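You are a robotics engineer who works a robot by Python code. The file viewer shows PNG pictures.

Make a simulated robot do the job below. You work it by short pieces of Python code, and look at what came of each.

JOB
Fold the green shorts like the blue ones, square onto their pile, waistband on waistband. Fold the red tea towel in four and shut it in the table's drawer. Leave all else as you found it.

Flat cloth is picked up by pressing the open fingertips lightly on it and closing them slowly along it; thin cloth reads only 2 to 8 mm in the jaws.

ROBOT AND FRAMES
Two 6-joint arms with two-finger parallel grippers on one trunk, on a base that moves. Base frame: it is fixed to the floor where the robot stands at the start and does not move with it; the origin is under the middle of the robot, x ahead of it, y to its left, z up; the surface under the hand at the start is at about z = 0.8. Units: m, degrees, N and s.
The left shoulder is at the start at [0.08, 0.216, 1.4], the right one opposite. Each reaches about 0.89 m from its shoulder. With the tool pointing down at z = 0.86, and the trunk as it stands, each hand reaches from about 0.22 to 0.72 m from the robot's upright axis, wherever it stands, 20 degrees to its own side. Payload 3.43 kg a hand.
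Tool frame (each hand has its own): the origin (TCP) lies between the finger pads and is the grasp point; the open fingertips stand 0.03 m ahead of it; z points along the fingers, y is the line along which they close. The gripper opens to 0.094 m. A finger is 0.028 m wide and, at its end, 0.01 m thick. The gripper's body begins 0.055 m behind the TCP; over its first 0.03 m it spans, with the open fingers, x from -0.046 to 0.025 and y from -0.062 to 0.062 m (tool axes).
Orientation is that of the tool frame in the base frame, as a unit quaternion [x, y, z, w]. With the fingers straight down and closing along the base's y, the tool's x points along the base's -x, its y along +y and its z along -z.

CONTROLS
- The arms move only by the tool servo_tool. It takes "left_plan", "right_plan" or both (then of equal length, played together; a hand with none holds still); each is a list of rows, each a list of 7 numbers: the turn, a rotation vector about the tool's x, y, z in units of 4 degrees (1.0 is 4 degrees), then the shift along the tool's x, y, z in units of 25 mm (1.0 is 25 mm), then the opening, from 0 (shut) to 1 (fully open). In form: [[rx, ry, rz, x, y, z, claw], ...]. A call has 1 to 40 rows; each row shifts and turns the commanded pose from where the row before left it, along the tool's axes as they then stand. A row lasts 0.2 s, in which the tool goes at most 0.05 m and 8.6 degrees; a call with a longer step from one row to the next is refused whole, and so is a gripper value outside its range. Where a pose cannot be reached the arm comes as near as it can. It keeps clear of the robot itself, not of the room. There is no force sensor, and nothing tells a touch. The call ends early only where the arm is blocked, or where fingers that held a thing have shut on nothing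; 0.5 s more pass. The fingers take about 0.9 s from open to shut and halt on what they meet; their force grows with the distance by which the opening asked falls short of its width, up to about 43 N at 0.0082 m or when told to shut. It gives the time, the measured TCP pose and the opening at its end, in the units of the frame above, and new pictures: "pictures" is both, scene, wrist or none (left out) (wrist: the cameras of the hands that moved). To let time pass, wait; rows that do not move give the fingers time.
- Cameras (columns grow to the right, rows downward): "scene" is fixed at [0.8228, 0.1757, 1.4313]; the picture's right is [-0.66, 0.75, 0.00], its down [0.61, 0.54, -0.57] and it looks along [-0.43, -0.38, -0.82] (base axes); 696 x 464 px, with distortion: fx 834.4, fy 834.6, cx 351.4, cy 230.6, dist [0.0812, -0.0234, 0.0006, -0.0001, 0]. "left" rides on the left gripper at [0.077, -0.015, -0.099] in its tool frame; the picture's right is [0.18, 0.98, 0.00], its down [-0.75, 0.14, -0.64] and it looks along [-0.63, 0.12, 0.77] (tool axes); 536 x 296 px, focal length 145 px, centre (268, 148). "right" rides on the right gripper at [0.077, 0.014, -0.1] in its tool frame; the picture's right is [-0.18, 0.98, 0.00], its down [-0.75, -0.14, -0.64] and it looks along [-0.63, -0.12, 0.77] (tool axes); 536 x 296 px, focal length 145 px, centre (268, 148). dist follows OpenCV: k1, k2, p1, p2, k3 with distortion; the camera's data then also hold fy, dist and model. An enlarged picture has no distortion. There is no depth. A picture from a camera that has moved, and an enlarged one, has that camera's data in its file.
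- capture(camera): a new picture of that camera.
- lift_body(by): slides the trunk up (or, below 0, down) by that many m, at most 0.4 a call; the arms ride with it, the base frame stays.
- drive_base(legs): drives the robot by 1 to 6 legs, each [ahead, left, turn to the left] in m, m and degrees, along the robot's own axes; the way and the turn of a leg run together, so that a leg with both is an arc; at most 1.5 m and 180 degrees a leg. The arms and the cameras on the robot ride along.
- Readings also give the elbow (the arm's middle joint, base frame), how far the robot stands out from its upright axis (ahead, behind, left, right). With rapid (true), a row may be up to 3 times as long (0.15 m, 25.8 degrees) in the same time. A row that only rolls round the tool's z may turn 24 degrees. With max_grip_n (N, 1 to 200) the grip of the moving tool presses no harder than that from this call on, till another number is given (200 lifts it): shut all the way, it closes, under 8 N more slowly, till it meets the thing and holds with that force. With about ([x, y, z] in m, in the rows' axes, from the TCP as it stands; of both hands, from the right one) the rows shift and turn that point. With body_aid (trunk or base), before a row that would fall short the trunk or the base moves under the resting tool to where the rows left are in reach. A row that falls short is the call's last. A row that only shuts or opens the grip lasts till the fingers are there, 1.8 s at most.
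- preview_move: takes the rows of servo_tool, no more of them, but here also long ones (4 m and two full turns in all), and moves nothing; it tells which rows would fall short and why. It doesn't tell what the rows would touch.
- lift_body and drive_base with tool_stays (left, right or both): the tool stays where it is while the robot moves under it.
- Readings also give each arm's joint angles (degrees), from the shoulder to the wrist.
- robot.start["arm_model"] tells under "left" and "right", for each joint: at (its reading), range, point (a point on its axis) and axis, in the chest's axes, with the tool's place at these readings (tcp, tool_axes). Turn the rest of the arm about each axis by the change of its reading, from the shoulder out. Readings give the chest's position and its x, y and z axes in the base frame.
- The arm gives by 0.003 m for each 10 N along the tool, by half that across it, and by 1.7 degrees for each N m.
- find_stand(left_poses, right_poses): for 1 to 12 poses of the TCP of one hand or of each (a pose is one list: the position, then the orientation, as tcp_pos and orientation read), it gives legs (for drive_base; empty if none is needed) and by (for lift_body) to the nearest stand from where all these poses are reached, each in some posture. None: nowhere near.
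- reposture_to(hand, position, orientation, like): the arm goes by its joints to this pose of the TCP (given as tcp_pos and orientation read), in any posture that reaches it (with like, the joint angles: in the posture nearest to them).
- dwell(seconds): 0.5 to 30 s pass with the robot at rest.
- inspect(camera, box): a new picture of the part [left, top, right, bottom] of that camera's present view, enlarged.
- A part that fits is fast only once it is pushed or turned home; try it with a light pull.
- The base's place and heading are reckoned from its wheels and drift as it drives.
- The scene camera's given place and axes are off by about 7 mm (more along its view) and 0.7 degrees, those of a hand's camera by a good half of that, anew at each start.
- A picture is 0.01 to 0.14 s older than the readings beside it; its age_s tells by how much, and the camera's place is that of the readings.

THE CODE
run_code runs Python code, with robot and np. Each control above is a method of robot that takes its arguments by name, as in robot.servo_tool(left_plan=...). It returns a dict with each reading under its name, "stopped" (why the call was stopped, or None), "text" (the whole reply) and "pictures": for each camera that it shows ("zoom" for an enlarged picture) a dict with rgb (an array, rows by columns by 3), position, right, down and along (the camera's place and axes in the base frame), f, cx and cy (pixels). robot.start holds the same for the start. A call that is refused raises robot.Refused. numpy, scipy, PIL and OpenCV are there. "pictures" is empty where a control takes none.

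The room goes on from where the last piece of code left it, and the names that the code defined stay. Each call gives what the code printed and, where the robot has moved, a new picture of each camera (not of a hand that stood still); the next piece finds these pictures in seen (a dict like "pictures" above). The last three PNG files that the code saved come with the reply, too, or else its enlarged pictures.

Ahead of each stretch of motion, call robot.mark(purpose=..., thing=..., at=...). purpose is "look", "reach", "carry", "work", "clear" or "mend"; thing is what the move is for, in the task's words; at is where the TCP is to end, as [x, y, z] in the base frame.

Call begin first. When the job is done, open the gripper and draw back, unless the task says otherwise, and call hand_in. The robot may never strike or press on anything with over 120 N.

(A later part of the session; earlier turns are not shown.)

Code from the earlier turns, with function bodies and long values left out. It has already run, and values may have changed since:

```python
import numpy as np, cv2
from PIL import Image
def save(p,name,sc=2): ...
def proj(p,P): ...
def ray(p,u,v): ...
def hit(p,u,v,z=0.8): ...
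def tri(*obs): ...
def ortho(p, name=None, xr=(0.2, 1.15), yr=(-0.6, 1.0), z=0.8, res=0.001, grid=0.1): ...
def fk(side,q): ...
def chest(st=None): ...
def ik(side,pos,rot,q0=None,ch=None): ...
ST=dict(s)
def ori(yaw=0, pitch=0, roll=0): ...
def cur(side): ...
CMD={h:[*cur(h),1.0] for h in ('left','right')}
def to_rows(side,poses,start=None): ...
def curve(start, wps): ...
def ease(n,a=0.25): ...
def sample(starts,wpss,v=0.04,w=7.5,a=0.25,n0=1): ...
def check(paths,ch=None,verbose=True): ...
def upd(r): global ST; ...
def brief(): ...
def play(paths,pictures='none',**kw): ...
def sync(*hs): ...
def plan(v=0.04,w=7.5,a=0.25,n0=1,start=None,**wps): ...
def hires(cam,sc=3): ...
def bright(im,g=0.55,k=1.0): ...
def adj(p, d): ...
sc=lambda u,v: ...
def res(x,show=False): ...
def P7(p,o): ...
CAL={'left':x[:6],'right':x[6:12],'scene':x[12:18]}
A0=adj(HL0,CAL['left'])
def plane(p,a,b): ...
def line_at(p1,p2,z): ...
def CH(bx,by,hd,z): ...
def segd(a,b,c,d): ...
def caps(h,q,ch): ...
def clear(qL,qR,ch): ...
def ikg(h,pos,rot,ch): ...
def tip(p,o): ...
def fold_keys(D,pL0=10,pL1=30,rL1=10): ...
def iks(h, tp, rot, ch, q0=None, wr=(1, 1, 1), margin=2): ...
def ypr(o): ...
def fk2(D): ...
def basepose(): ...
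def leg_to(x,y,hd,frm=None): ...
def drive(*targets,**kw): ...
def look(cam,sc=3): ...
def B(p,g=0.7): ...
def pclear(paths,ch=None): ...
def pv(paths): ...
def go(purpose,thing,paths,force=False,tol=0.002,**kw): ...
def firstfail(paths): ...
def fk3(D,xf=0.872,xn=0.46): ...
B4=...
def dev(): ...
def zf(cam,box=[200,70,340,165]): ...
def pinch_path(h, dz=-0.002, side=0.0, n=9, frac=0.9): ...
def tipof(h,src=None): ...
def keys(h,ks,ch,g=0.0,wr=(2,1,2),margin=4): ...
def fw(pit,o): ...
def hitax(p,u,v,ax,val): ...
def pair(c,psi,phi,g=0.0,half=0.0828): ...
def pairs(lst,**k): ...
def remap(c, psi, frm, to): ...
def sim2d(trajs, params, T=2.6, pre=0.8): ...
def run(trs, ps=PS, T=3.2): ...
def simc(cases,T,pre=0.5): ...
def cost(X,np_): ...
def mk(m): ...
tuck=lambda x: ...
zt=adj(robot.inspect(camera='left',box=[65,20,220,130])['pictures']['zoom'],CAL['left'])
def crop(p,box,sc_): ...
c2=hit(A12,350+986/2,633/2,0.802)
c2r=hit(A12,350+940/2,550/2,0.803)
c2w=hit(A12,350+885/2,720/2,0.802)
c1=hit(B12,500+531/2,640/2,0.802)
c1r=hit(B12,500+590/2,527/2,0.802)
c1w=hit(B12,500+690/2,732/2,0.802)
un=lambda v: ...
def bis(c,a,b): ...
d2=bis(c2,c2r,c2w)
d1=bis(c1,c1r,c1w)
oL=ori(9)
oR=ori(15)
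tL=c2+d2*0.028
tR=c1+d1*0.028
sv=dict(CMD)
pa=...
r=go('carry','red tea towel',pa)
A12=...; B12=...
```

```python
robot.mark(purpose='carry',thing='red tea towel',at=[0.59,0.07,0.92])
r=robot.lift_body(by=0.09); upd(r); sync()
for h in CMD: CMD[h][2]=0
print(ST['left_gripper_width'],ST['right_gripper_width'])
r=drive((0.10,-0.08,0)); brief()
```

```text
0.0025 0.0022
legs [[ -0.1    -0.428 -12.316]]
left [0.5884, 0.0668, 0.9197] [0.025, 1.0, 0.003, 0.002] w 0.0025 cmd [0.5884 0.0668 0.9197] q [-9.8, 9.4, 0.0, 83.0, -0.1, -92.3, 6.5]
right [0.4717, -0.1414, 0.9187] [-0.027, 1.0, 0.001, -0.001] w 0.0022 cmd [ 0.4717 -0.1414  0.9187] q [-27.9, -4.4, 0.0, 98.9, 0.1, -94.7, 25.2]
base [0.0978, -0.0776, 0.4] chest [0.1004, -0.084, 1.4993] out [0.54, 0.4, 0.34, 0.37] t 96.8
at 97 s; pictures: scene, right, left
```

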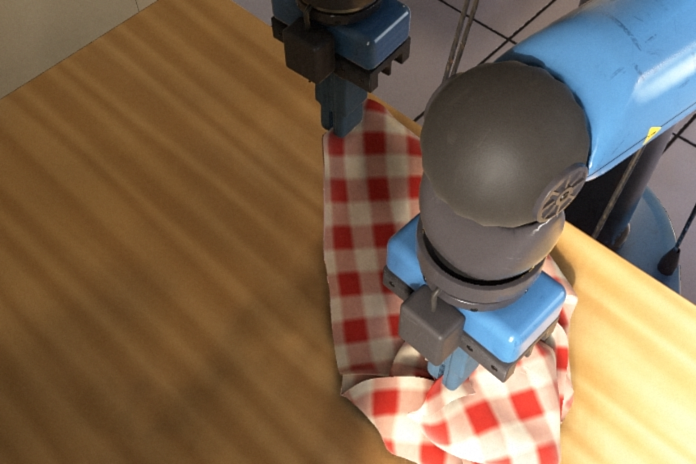

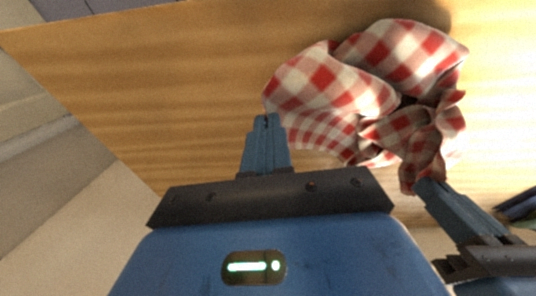

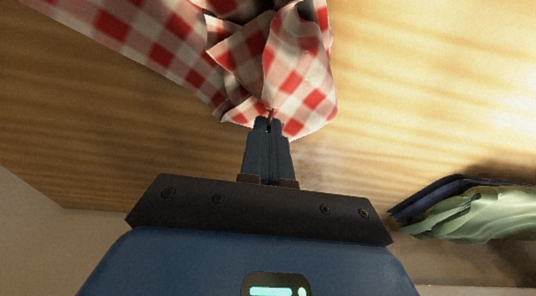

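```python
L=keys('left',[((0.62,0.07,1.05),ori(-3,0)),((0.70,0.07,1.24),ori(0,0))],chest())
Rr=keys('right',[((0.56,-0.19,1.05),ori(2,0)),((0.70,-0.23,1.24),ori(0,0))],chest())
pa=plan(v=0.035,w=5,a=0.3,left=L,right=Rr)
r=go('work','red tea towel',pa); dev()
if r:
    A12=look('left'); B12=look('right'); save(A12,'a.png',1); save(B12,'b.png',1)
```

```text
left [0.62 0.07 1.05] [-3  9  0] [  -9.   13.  107.   -1. -111.    5.] 0.0
  left [0.7  0.07 1.24] [ 0 36 -1] [  -9.   24.  122.   -5. -111.    6.] 0.0
  right [ 0.56 -0.19  1.05] [ 2 12  0] [ -17.    3.  119.   -3. -111.   14.] 0.0
  right [ 0.7  -0.23  1.24] [ 0 36  1] [  -9.   24.  123.   -6. -111.    6.] 0.0
left 16 rows err 0.0000 at 9 qmin [ -10.    9.   85.   -5. -113.    5.] qmax [ -9.  24. 122.  -0. -93.   6.] elbow zmin 1.148 dq 4.0
right 16 rows err 0.0000 at 4 qmin [ -27.   -4.  101.   -6. -113.    6.] qmax [ -9.  24. 125.  -0. -96.  25.] elbow zmin 1.135 dq 4.0
clearance min 0.108 at 0
preview: every row is in reach
left [0.6831, 0.0729, 1.263] [-0.001, 0.952, -0.006, 0.306] w 0.0025 cmd [0.6824 0.0703 1.2643] q [-9.5, 24.4, 0.0, 122.3, -4.8, -111.4, 5.8]
right [0.6826, -0.2281, 1.2639] [-0.003, 0.951, 0.002, 0.31] w 0.0022 cmd [ 0.6822 -0.2303  1.2642] q [-9.4, 23.8, 0.0, 123.4, -5.8, -111.3, 5.6]
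base [0.0979, -0.0771, 0.4] chest [0.102, -0.0804, 1.4993] out [0.61, 0.4, 0.34, 0.37] t 101.8
left meas-cmd mm [ 0.7  2.6 -1.3] rot [-0.2  0.2  0.2] w 0.0025
right meas-cmd mm [ 0.4  2.2 -0.3] rot [-0.4  0.2  0.1] w 0.0022
at 102 s; pictures: scene, right, left, a.png, b.png
```

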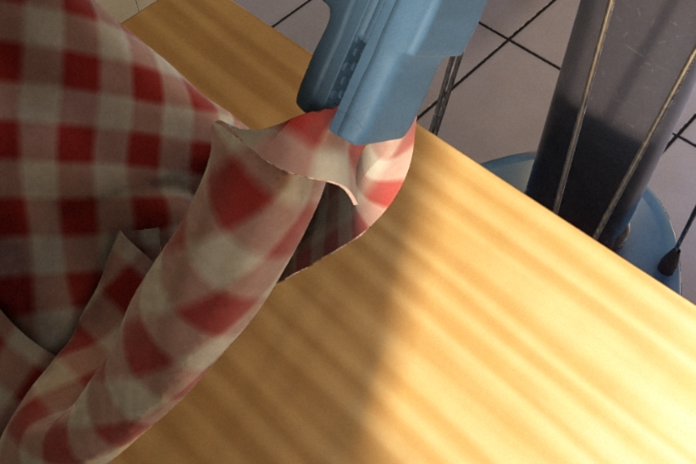

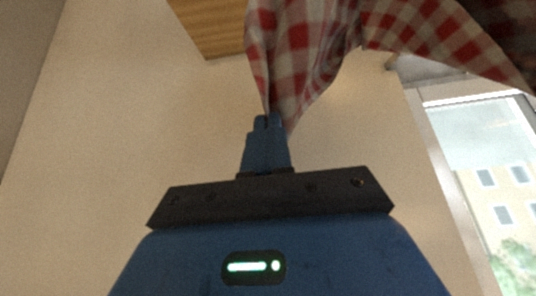

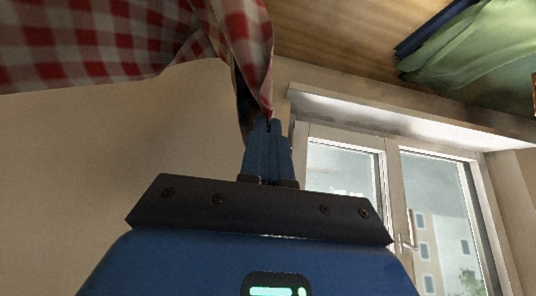

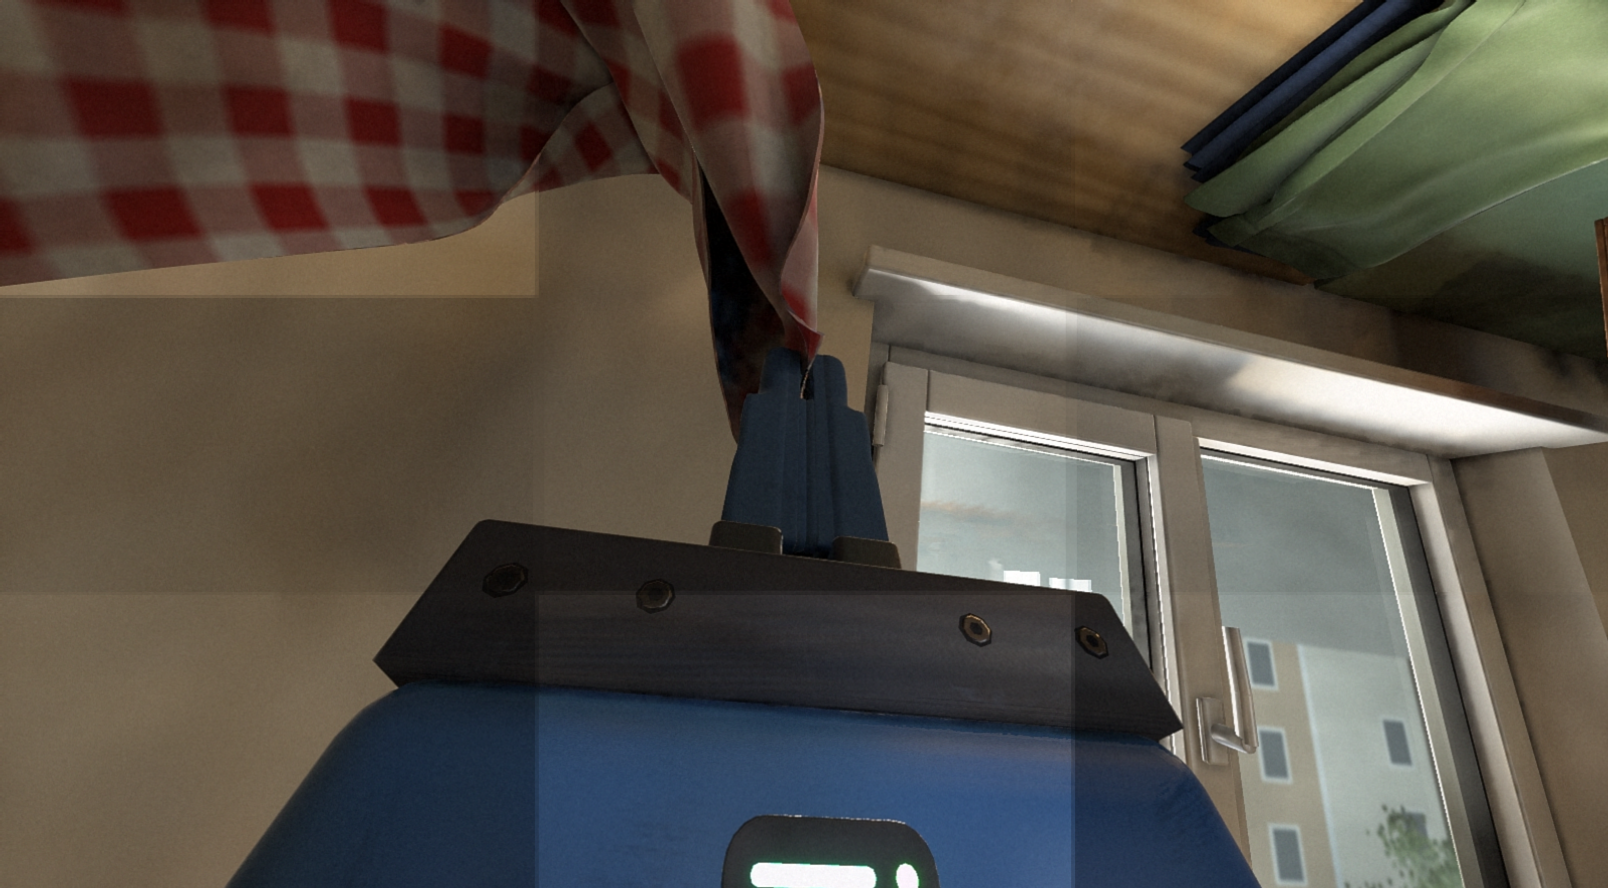

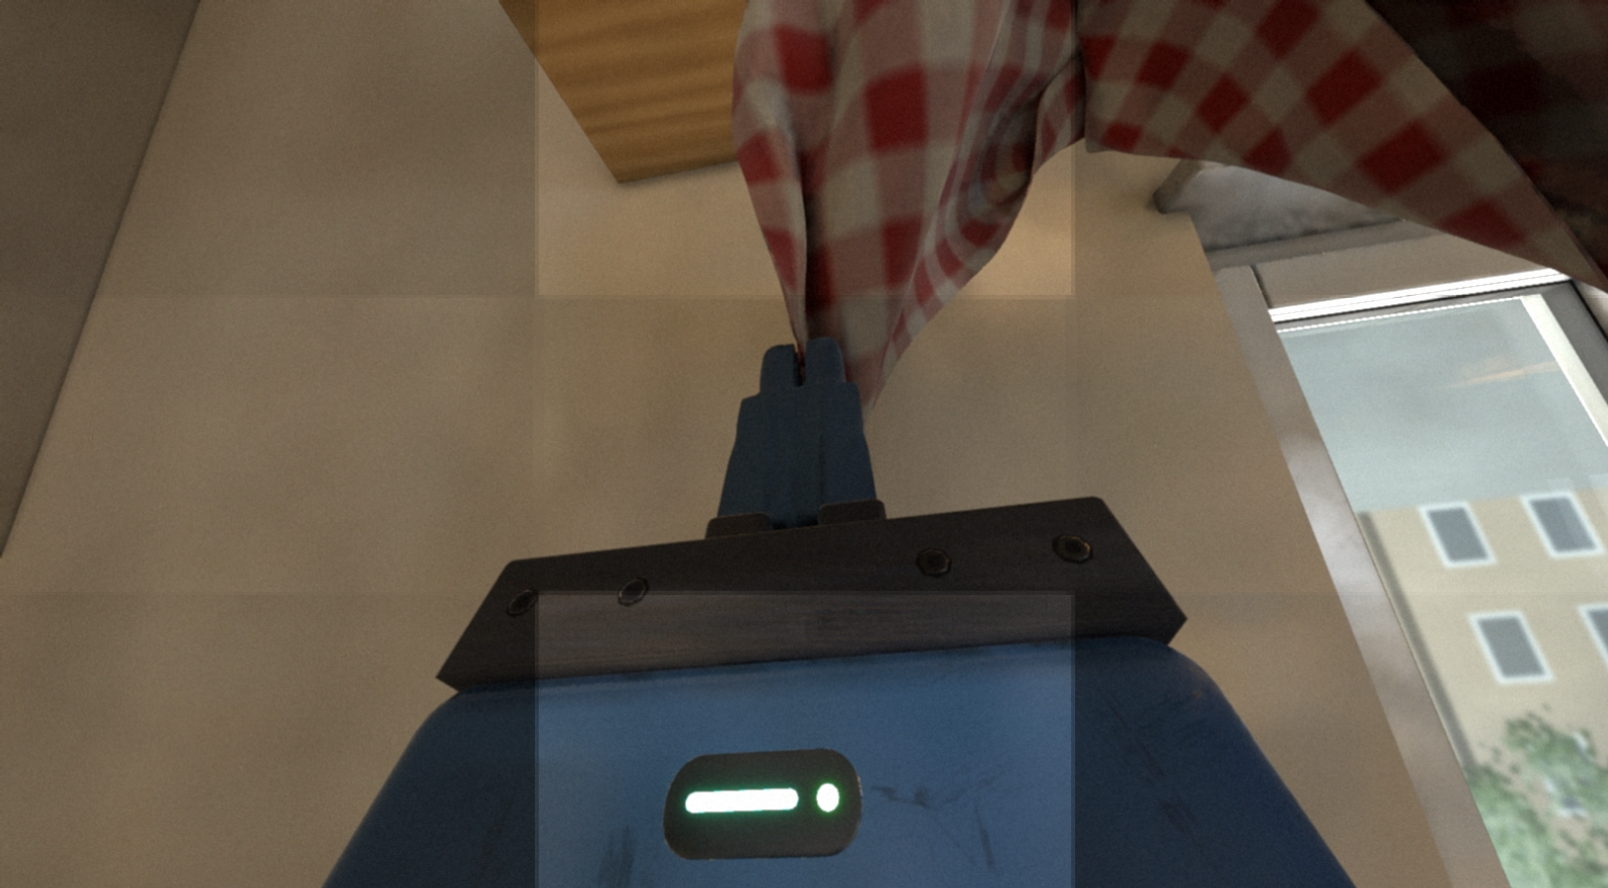

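```python
S12=adj(robot.capture(camera='scene')['pictures']['scene'],CAL['scene'])
V=tri((A12,655,175),(B12,1085,148)); print(V,np.linalg.norm(V[0]-tipof('left'))+np.linalg.norm(V[0]-tipof('right')))
print(tri((A12,610,85),(B12,1080,55)),tri((A12,610,85),(S12,120,232)))
save(B(S12,0.6),'a.png',2)
Image.fromarray(bright(crop(A12,(300,0,900,330),2.6),0.55)).save('b.png'); Image.fromarray(bright(crop(B12,(850,0,1450,330),2.6),0.55)).save('c.png')
```

```text
(array([ 0.8178, -0.0402,  1.0562]), [np.float64(0.0006111675135489512), np.float64(0.000611167513549092)]) 0.5339277565800797
(array([ 0.7709, -0.0609,  1.0409]), [np.float64(0.0022899857972115173), np.float64(0.002289985797211369)]) (array([ 0.7256, -0.0401,  1.1054]), [np.float64(0.007976843971135754), np.float64(0.007976843971135704)])
at 102 s; pictures: a.png, b.png, c.png
```

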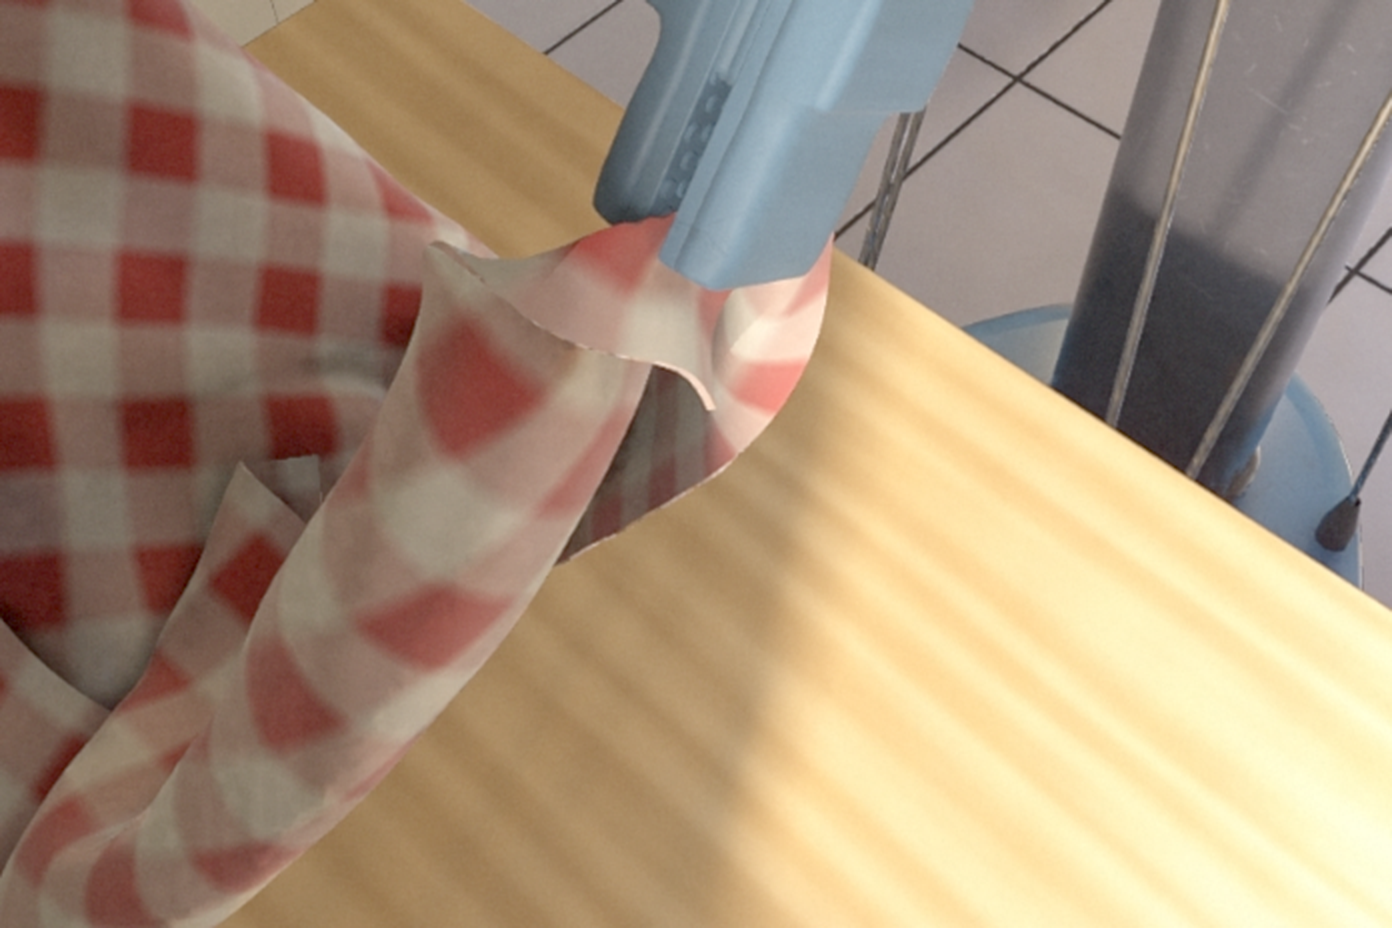

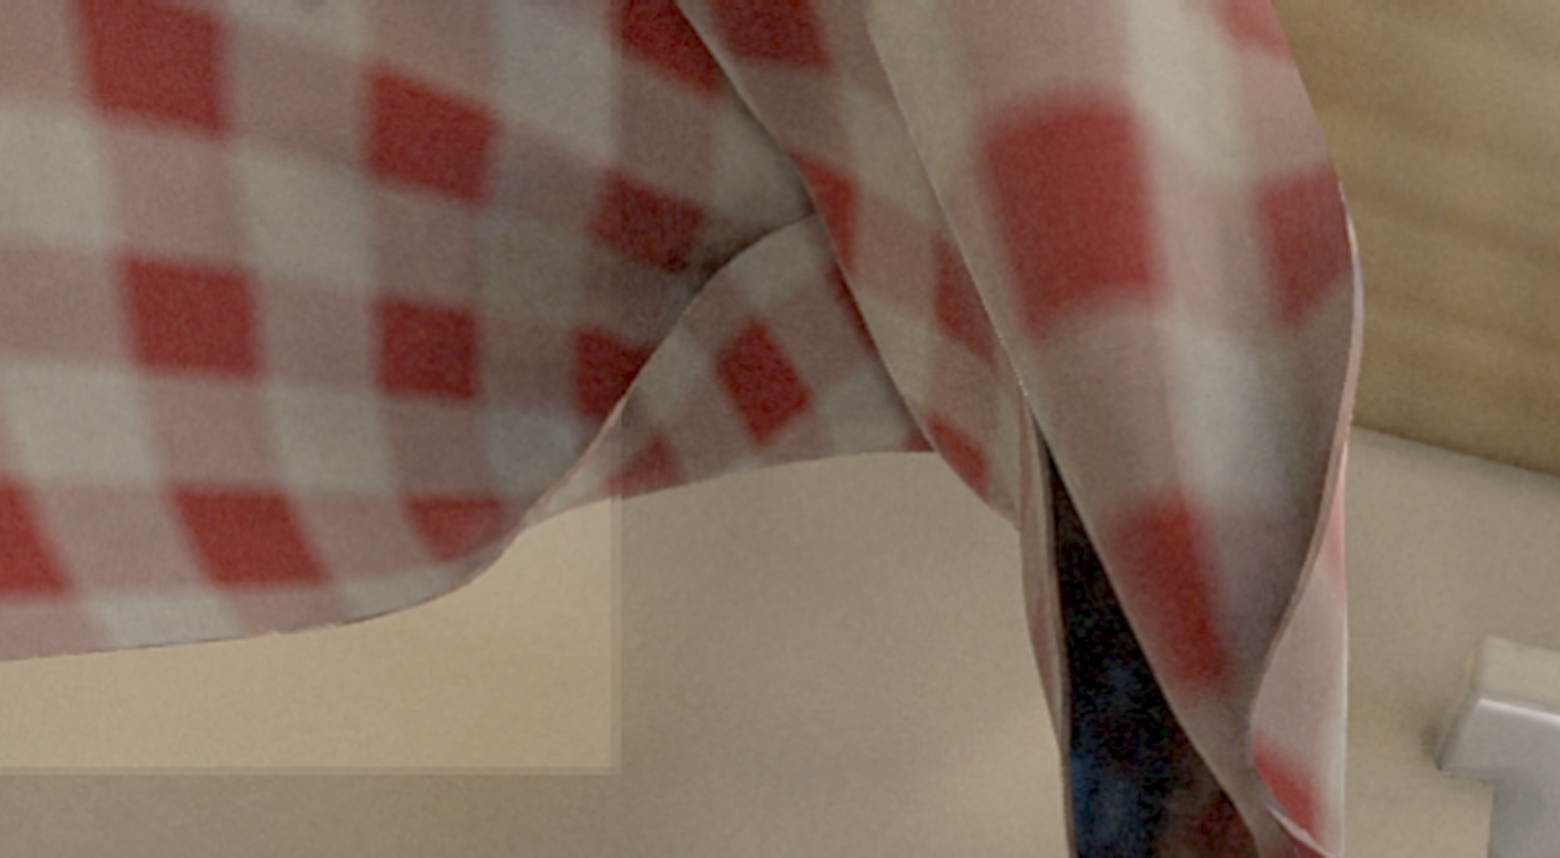

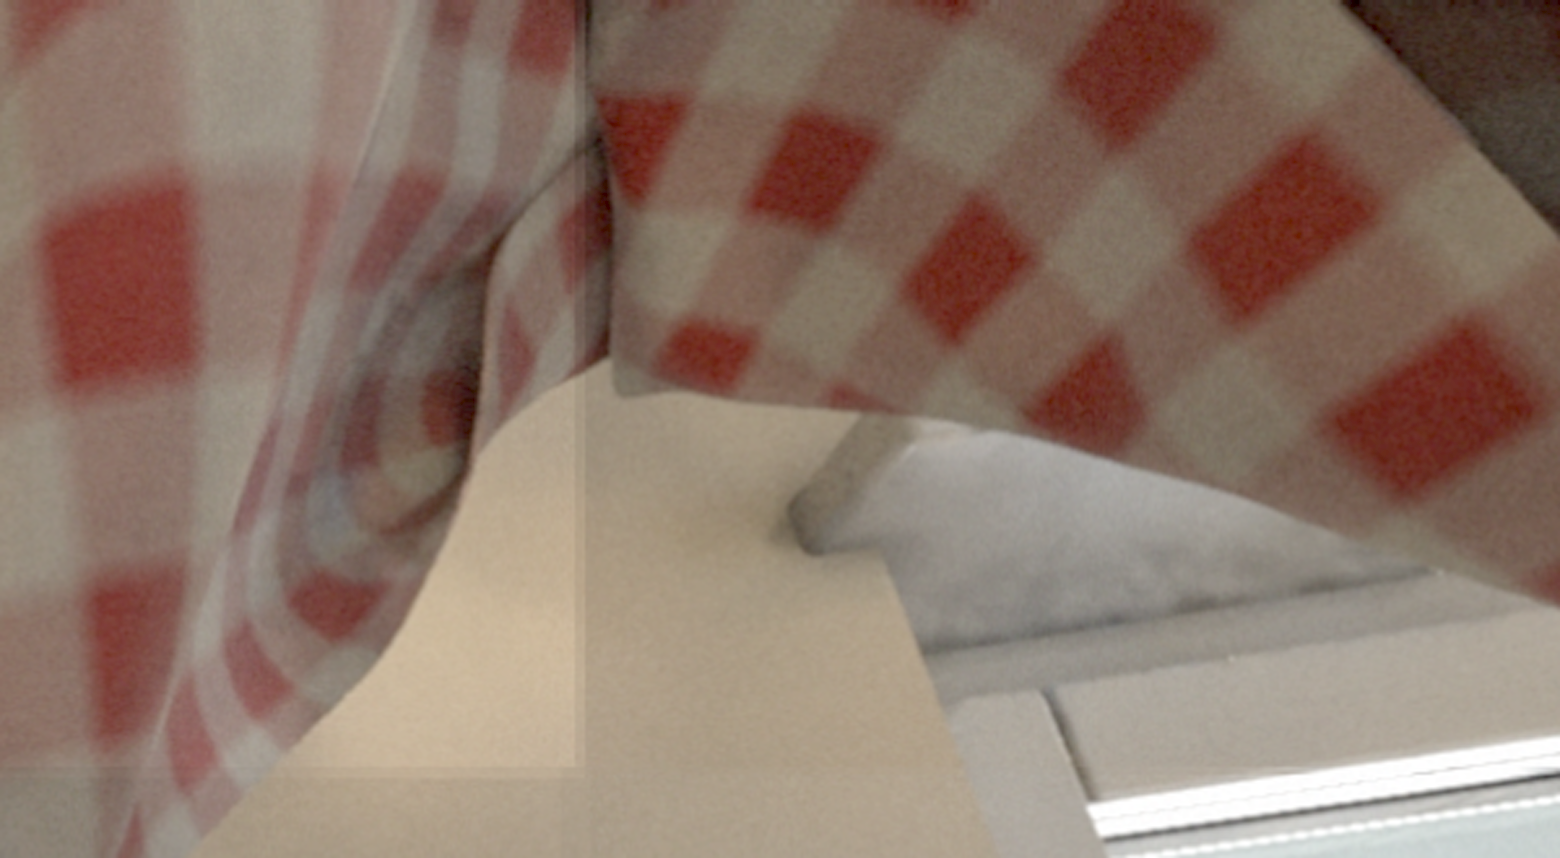

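```python
pa=plan(v=0.03,w=8,a=0.3,**pairs([((0.69,-0.10,1.24),0,38)],half=0.25))
r=go('work','red tea towel',pa); dev()
if r:
    A12=look('left'); B12=look('right'); save(B(A12),'a.png',1); save(B(B12),'b.png',1)
```

```text
left 15 rows err 0.0000 at 10 qmin [ -10.   21.  123.   -5. -111.  -91.] qmax [   2.   24.  127.    1. -110.    3.] elbow zmin 1.175 dq 8.0
right 15 rows err 0.0000 at 10 qmin [  -8.   21.  124.   -5. -111.  -95.] qmax [   9.   24.  127.    6. -110.    3.] elbow zmin 1.175 dq 9.0
clearance min 0.167 at 0
preview: every row is in reach
left [0.6721, 0.1524, 1.2625] [0.668, 0.67, 0.227, 0.229] w 0.0022 cmd [0.6715 0.15   1.2636] q [2.1, 21.4, 0.0, 126.5, 1.7, -110.2, -91.2]
right [0.6716, -0.3477, 1.2637] [-0.669, 0.669, -0.229, 0.229] w 0.0022 cmd [ 0.6715 -0.35    1.2636] q [8.7, 21.5, 0.0, 126.7, 5.3, -110.6, -94.6]
base [0.0979, -0.0771, 0.4] chest [0.102, -0.0802, 1.4993] out [0.6, 0.4, 0.34, 0.38] t 105.7
left meas-cmd mm [ 0.6  2.4 -1.1] rot [-0.2  0.4  0.1] w 0.0022
right meas-cmd mm [0.1 2.3 0.1] rot [-0.   0.2  0. ] w 0.0022
at 108 s; pictures: scene, right, left, a.png, b.png
```

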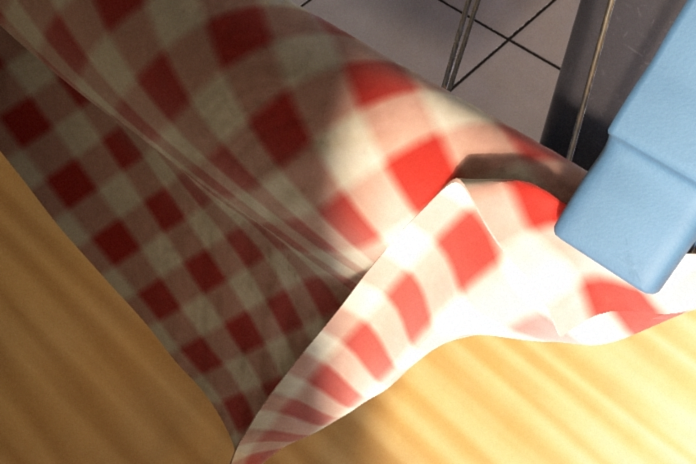

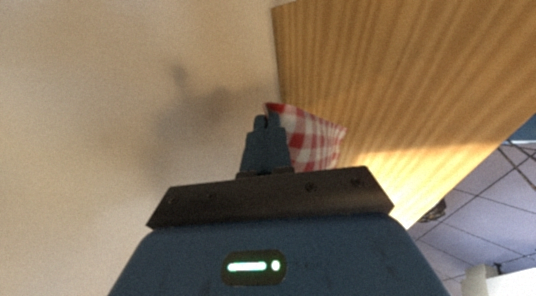

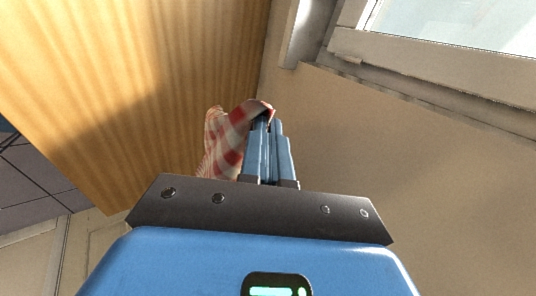

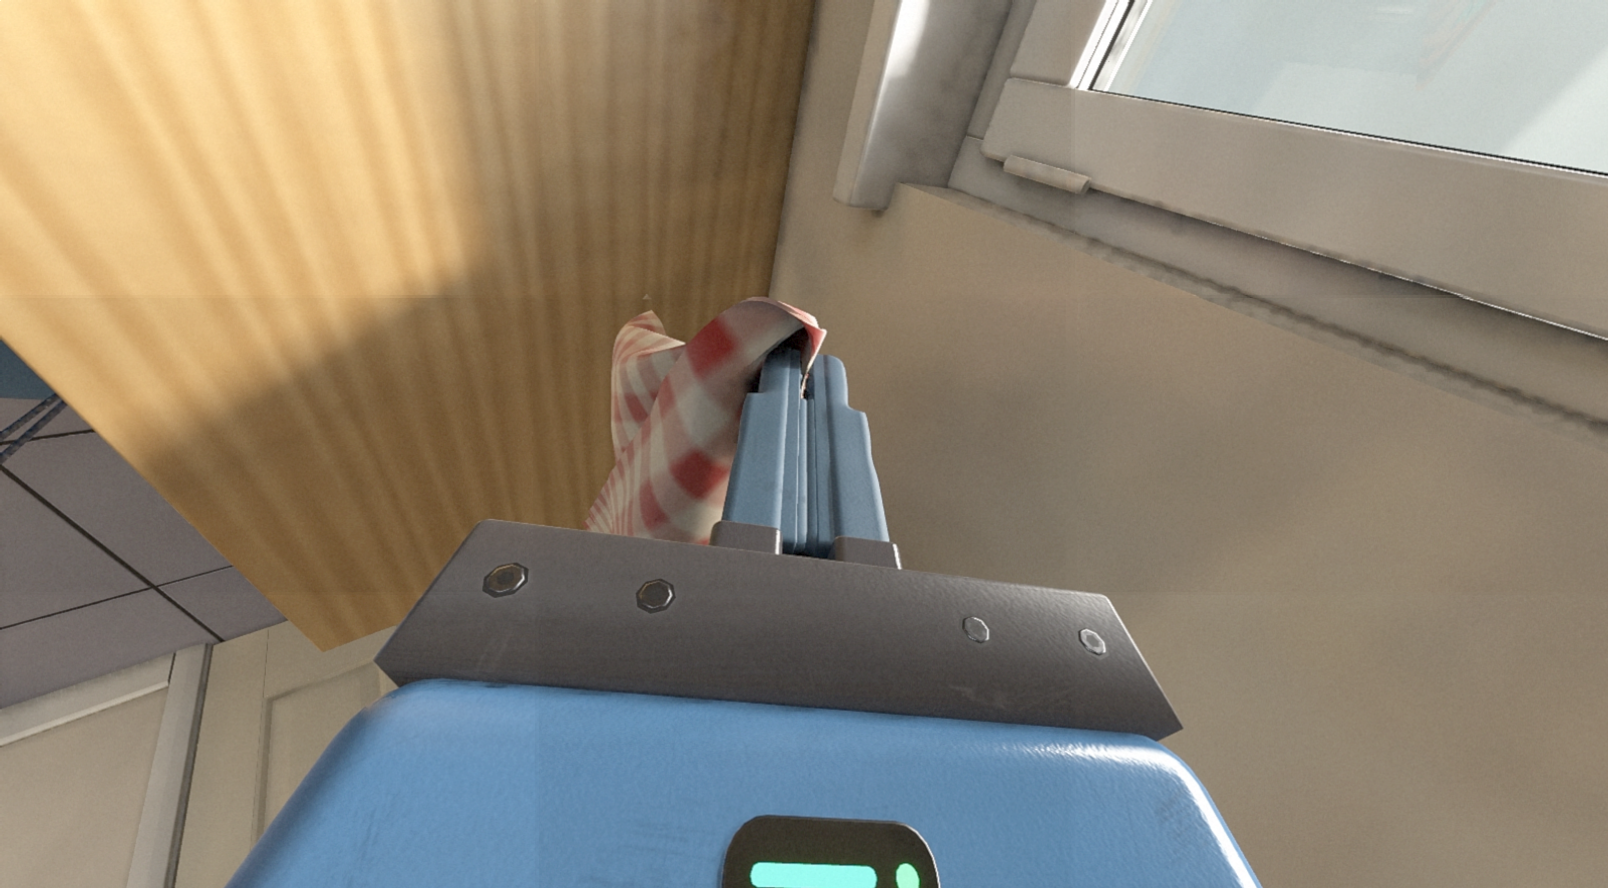

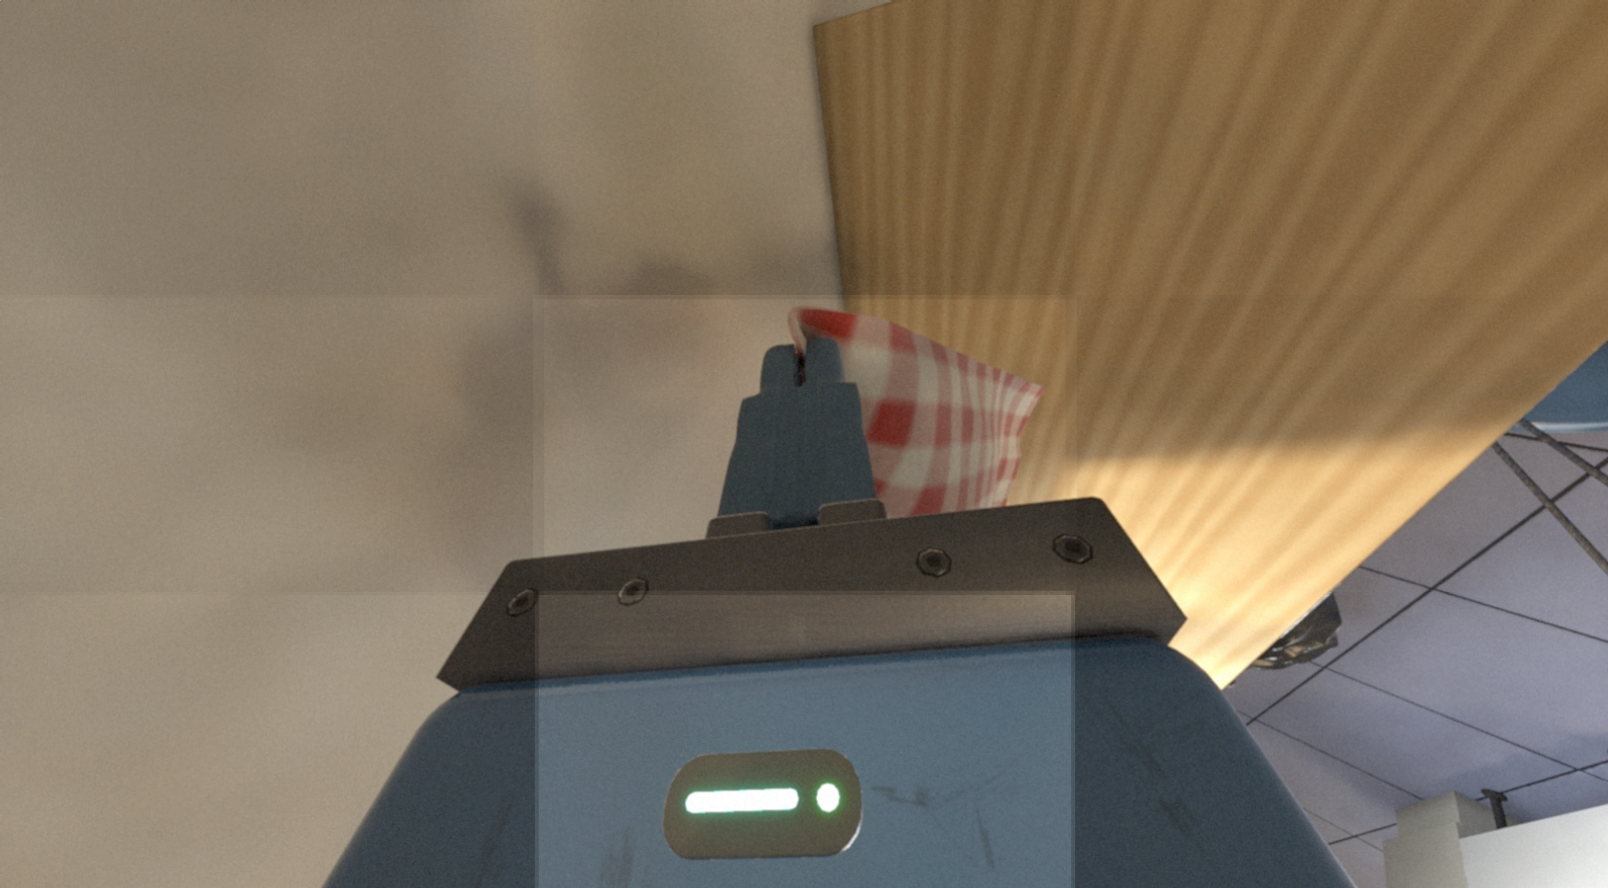

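```python
zr=adj(robot.inspect(camera='right',box=[255,95,360,175])['pictures']['zoom'],CAL['right']); save(B(zr),'a.png',3)
zl=adj(robot.inspect(camera='left',box=[185,90,290,182])['pictures']['zoom'],CAL['left']); save(B(zl),'b.png',3)
S12=adj(robot.capture(camera='scene')['pictures']['scene'],CAL['scene']); save(B(S12,0.6),'c.png',2)
print(B12['position'],A12['position'])
for z in (0.8,0.85,0.9): print(z,hit(B12,1043,390,z),hit(A12,652,311,z),hit(A12,587,525,z))
```

```text
[ 0.5997 -0.4254  1.3355] [0.6002 0.231  1.3303]
0.8 [ 0.702  -0.0661  0.8   ] [ 0.811  -0.0313  0.8   ] [ 0.6884 -0.3976  0.8   ]
0.85 [ 0.6924 -0.0996  0.85  ] [ 0.7912 -0.0065  0.85  ] [ 0.6801 -0.3383  0.85  ]
0.9 [ 0.6829 -0.1332  0.9   ] [0.7713 0.0182 0.9   ] [ 0.6718 -0.2791  0.9   ]
at 108 s; pictures: a.png, b.png, c.png
```

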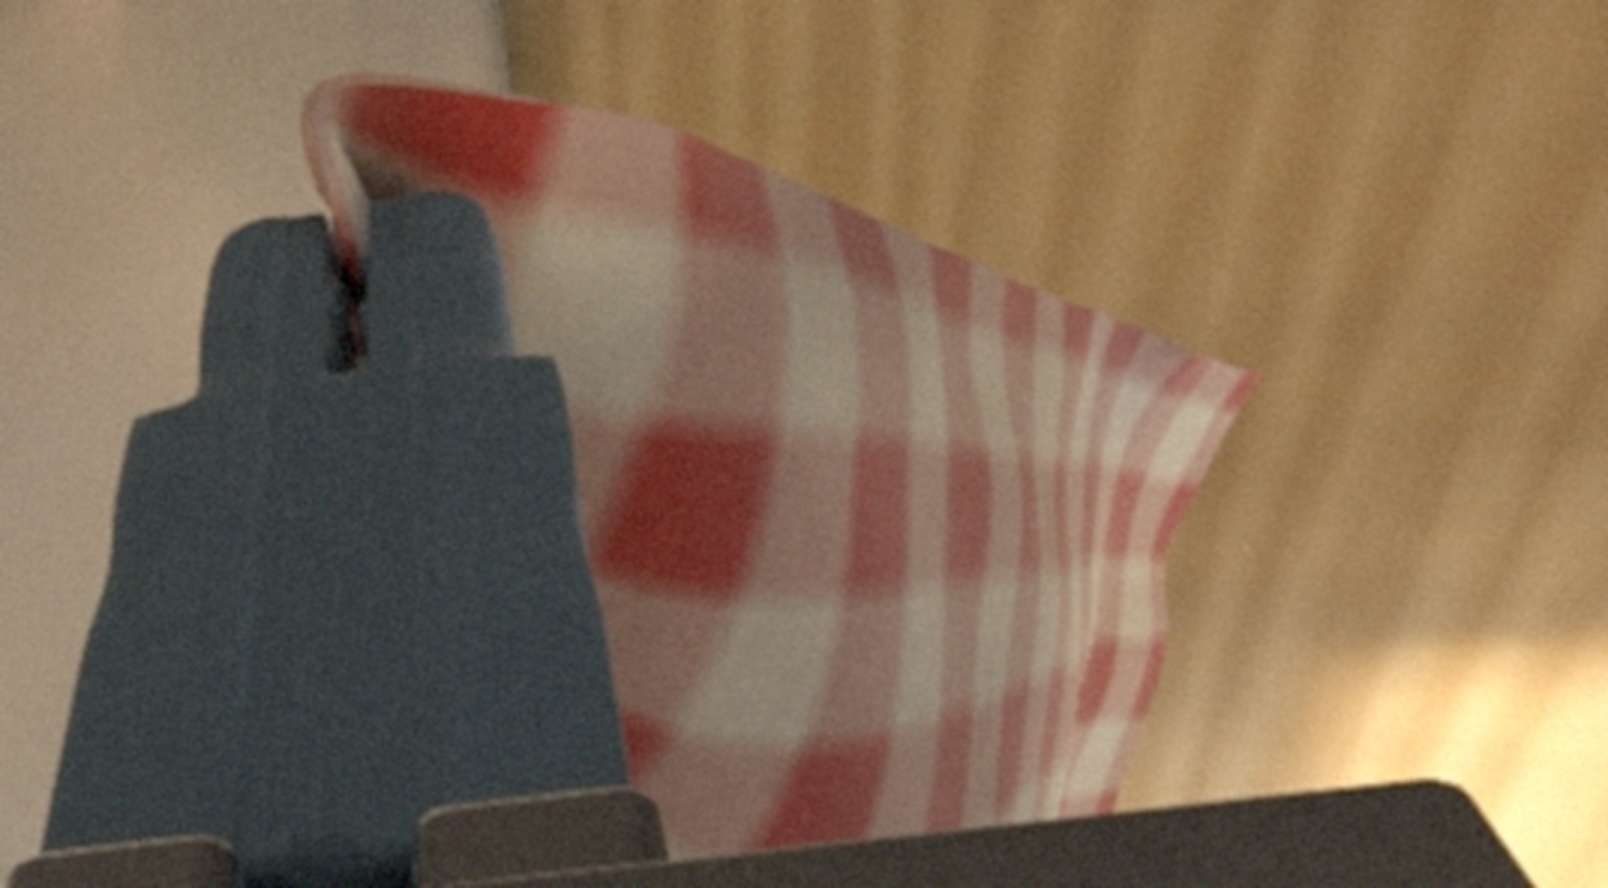

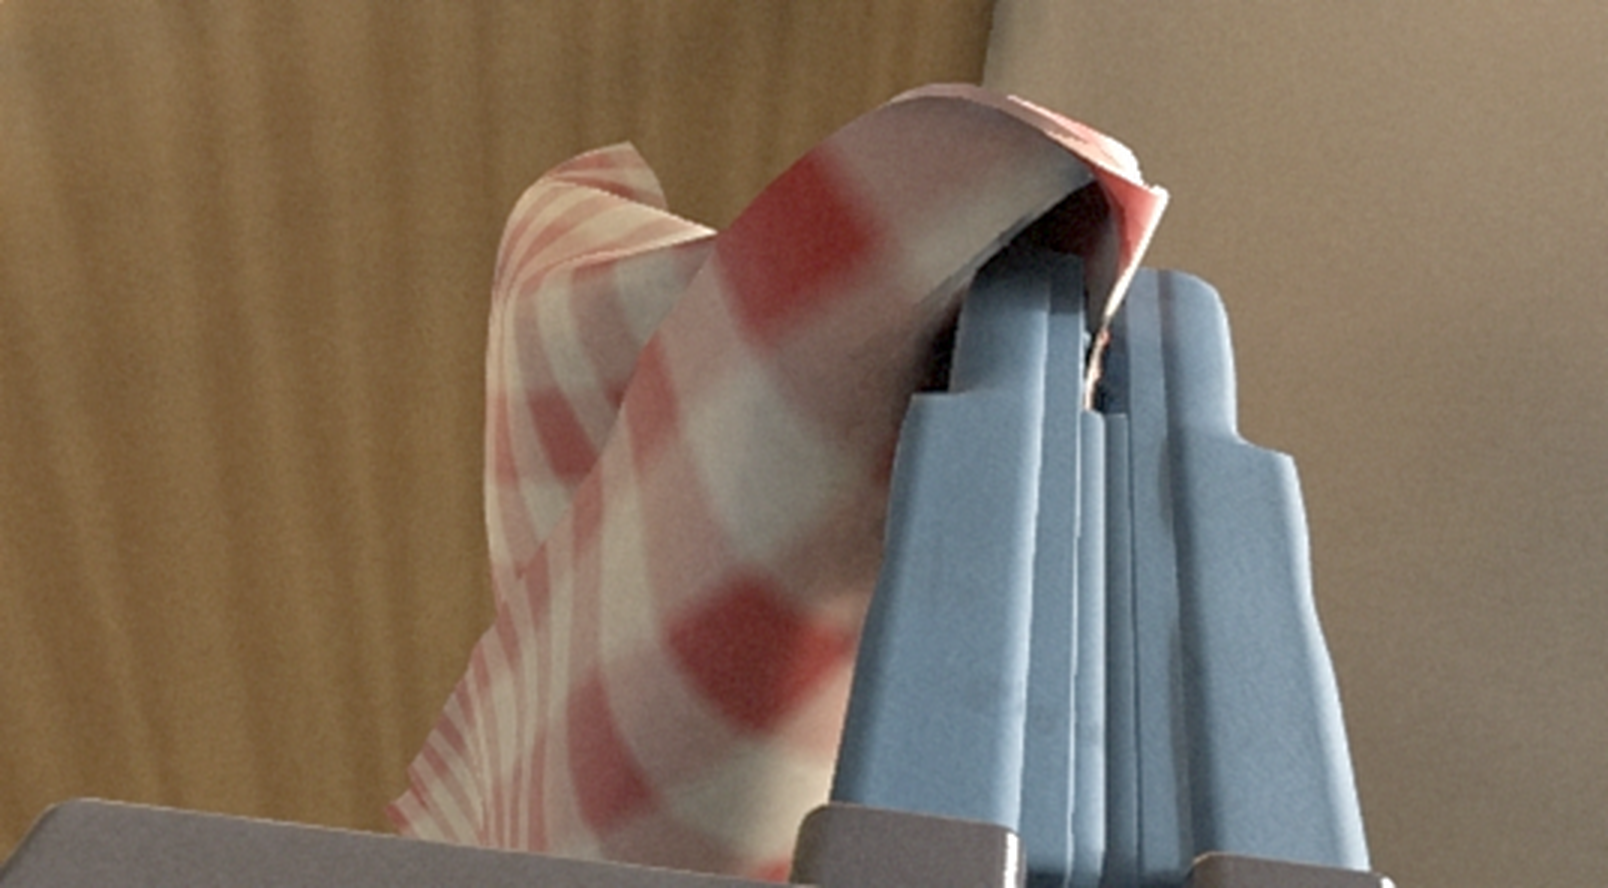

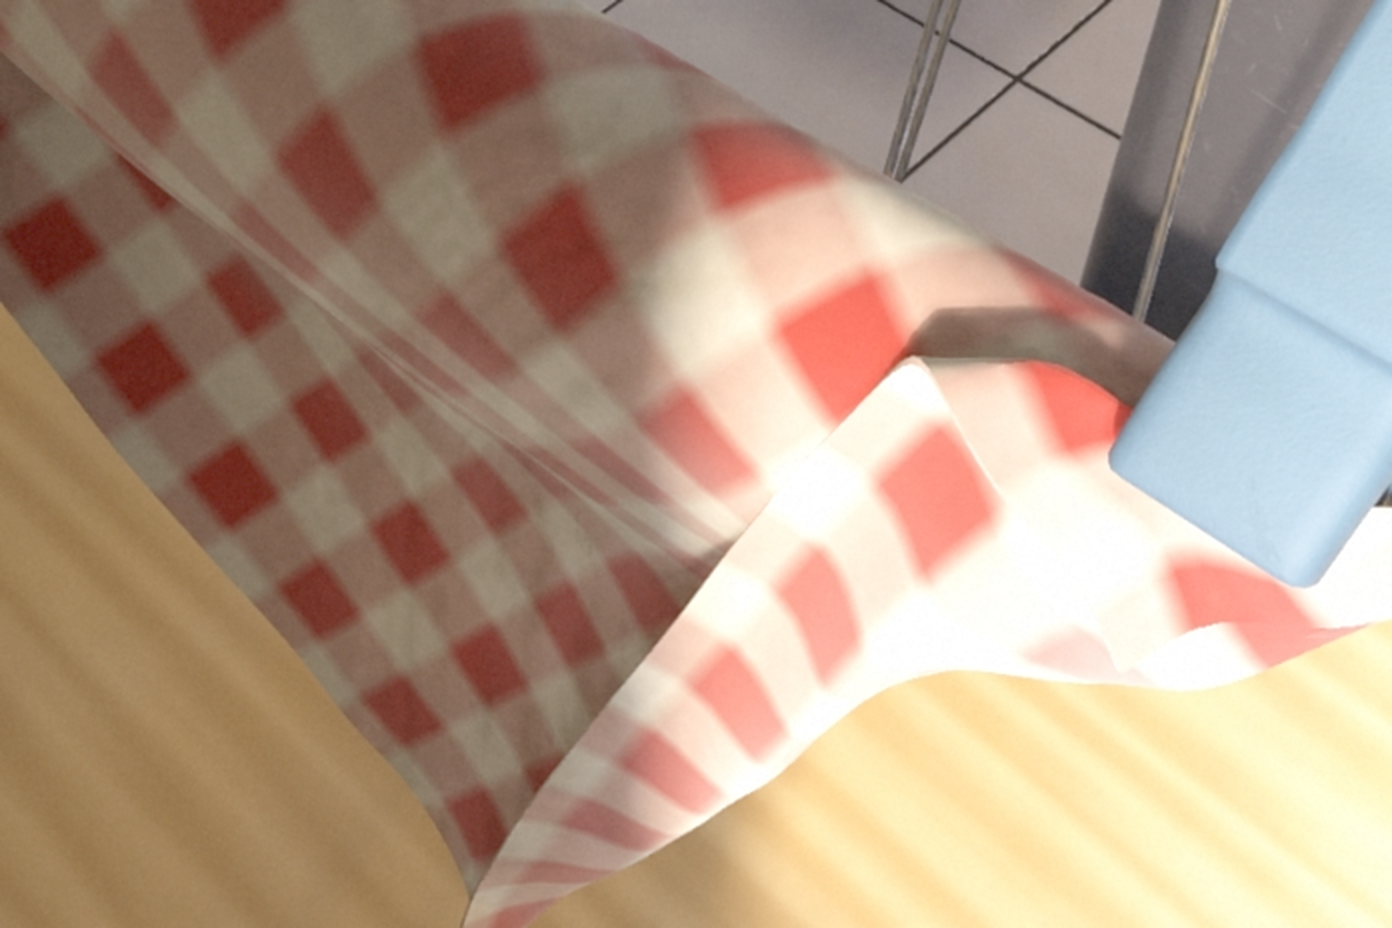

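```python
print(tri((A12,652,311),(S12,232,460)),tri((zl,630/3,143/3),(S12,230,470)))
for z in (0.8,0.85,0.9,0.95,1.0): print(z,hit(S12,235,450,z),hit(S12,0,151,z),hit(zl,630/3,143/3,z))
# cell size from the heap pictures
a=tri((A0,1100+280/4,330+405/4),(B4,1050+320/2.6,190+630/2.6))[0]; b=tri((A0,1100+555/4,330+335/4),(B4,1050+525/2.6,190+540/2.6))[0]; print(np.linalg.norm(a-b))
# distance along the right hem from apparent cell spacing
for u,v in [(555,108),(680,137),(765,172),(835,205),(883,225),(935,247),(970,263),(1005,280),(1035,292),(1068,305),(1093,312),(1118,322),(1143,332),(1180,352),(1200,358),(1240,368),(1260,375)]:
    d=ray(zr,u/3,v/3); print(d.round(3),end=' ')
```

```text
(array([0.7459, 0.031 , 0.9595]), [np.float64(0.015485914830751802), np.float64(0.01548591483075184)]) (array([0.7506, 0.0325, 0.9642]), [np.float64(0.012388964061074363), np.float64(0.012388964061074285)])
0.8 [ 0.7079 -0.0429  0.8   ] [ 0.6508 -0.4212  0.8   ] [ 0.8205 -0.0377  0.8   ]
0.85 [ 0.7168 -0.0256  0.85  ] [ 0.6642 -0.3734  0.85  ] [ 0.7997 -0.0123  0.85  ]
0.9 [ 0.7256 -0.0083  0.9   ] [ 0.6777 -0.3256  0.9   ] [0.7789 0.0131 0.9   ]
0.95 [0.7345 0.009  0.95  ] [ 0.6912 -0.2777  0.95  ] [0.7582 0.0385 0.95  ]
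1.0 [0.7433 0.0263 1.    ] [ 0.7046 -0.2299  1.    ] [0.7374 0.064  1.    ]
0.038968916944999765
[ 0.535  0.404 -0.742] [ 0.47   0.428 -0.772] [ 0.423  0.45  -0.787] [ 0.383  0.469 -0.796] [ 0.356  0.48  -0.802] [ 0.327  0.492 -0.807] [ 0.308  0.5   -0.81 ] [ 0.288  0.508 -0.812] [ 0.271  0.513 -0.814] [ 0.253  0.519 -0.816] [ 0.24   0.522 -0.818] [ 0.226  0.526 -0.82 ] [ 0.213  0.53  -0.821] [ 0.192  0.538 -0.821] [ 0.182  0.54  -0.822] [ 0.162  0.543 -0.824] [ 0.152  0.545 -0.824]
at 108 s; pictures: none, as the robot has not moved
```

```python
robot.mark(purpose='work',thing='red tea towel',at=[0.46,0.17,0.87])
r=robot.lift_body(by=-0.125); upd(r); sync()
w=pairs([((0.65,-0.10,1.075),0,36)],half=0.268)
w2=pairs([((0.595,-0.10,1.03),0,34),((0.52,-0.10,0.94),0,32),((0.46,-0.10,0.845),0,30)],half=0.275)
for h in w: w[h]+=w2[h]
pa=plan(v=0.03,w=6,a=0.25,**w)
r=go('work','red tea towel',pa); dev()
if r:
    A12=look('left'); B12=look('right'); save(B(A12),'a.png',1); save(B(B12),'b.png',1)
```

```text
left 15 rows err 0.0000 at 3 qmin [   3.  -31.  127.    2. -110. -104.] qmax [ 13.  20. 138.   7. -68. -92.] elbow zmin 1.011 dq 5.0
right 15 rows err 0.0000 at 12 qmin [  10.  -29.  127.    6. -110. -118.] qmax [ 27.  20. 137.  14. -71. -95.] elbow zmin 1.011 dq 5.0
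clearance min 0.223 at 14
preview: right hand would fall short: row 12, 13, 14, 15 (row 12: the arm would meet the robot's body; short by 0.019 m and 0.0 degrees; no clear posture reaches the last pose from here; it does with the base -0.071 m ahead and 0.071 to the left; it does with the tool turned by [-13.0, 0.0, -8.0] degrees about the base axes; with body_aid the robot looks for a place from which the rows are in reach)
NOT RUN
left meas-cmd mm [0. 0. 0.] rot [0. 0. 0.] w 0.0022
right meas-cmd mm [0. 0. 0.] rot [0. 0. 0.] w 0.0022
at 111 s; pictures: scene, right, left
```

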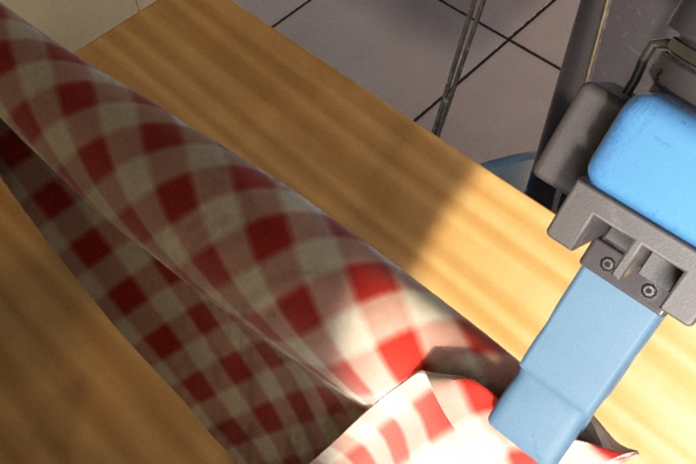

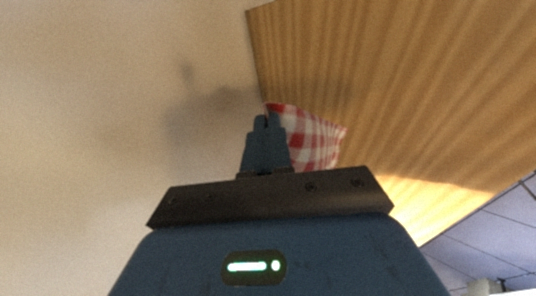

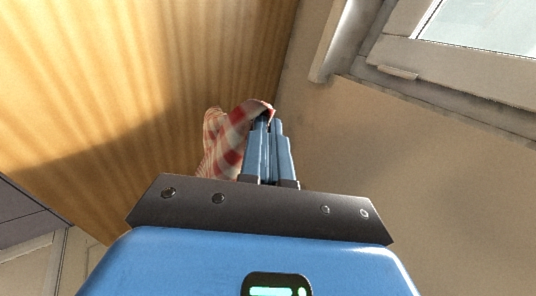

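```python
print(brief())
p=look('scene'); save(p,'s.png',1) if True else None
```

```text
left [0.6719, 0.1529, 1.1379] [0.668, 0.67, 0.227, 0.229] w 0.0022 cmd [0.6719 0.1529 1.1379] q [2.2, 21.4, 0.0, 126.5, 1.8, -110.2, -91.3]
right [0.6718, -0.3473, 1.1387] [-0.669, 0.669, -0.229, 0.229] w 0.0022 cmd [ 0.6718 -0.3473  1.1387] q [8.7, 21.4, 0.0, 126.7, 5.3, -110.5, -94.6]
base [0.0979, -0.0771, 0.4] chest [0.102, -0.0803, 1.3748] out [0.6, 0.4, 0.34, 0.38] t 110.1
None
at 111 s; pictures: none, as the robot has not moved
```

```python
p=look('scene'); save(B(p,0.8),'s.png',0.7)
pl=look('left'); pr=look('right')
save(B(pl,0.7),'l.png',0.8); save(B(pr,0.7),'r.png',0.8)
```

```text
at 111 s; pictures: s.png, l.png, r.png
```

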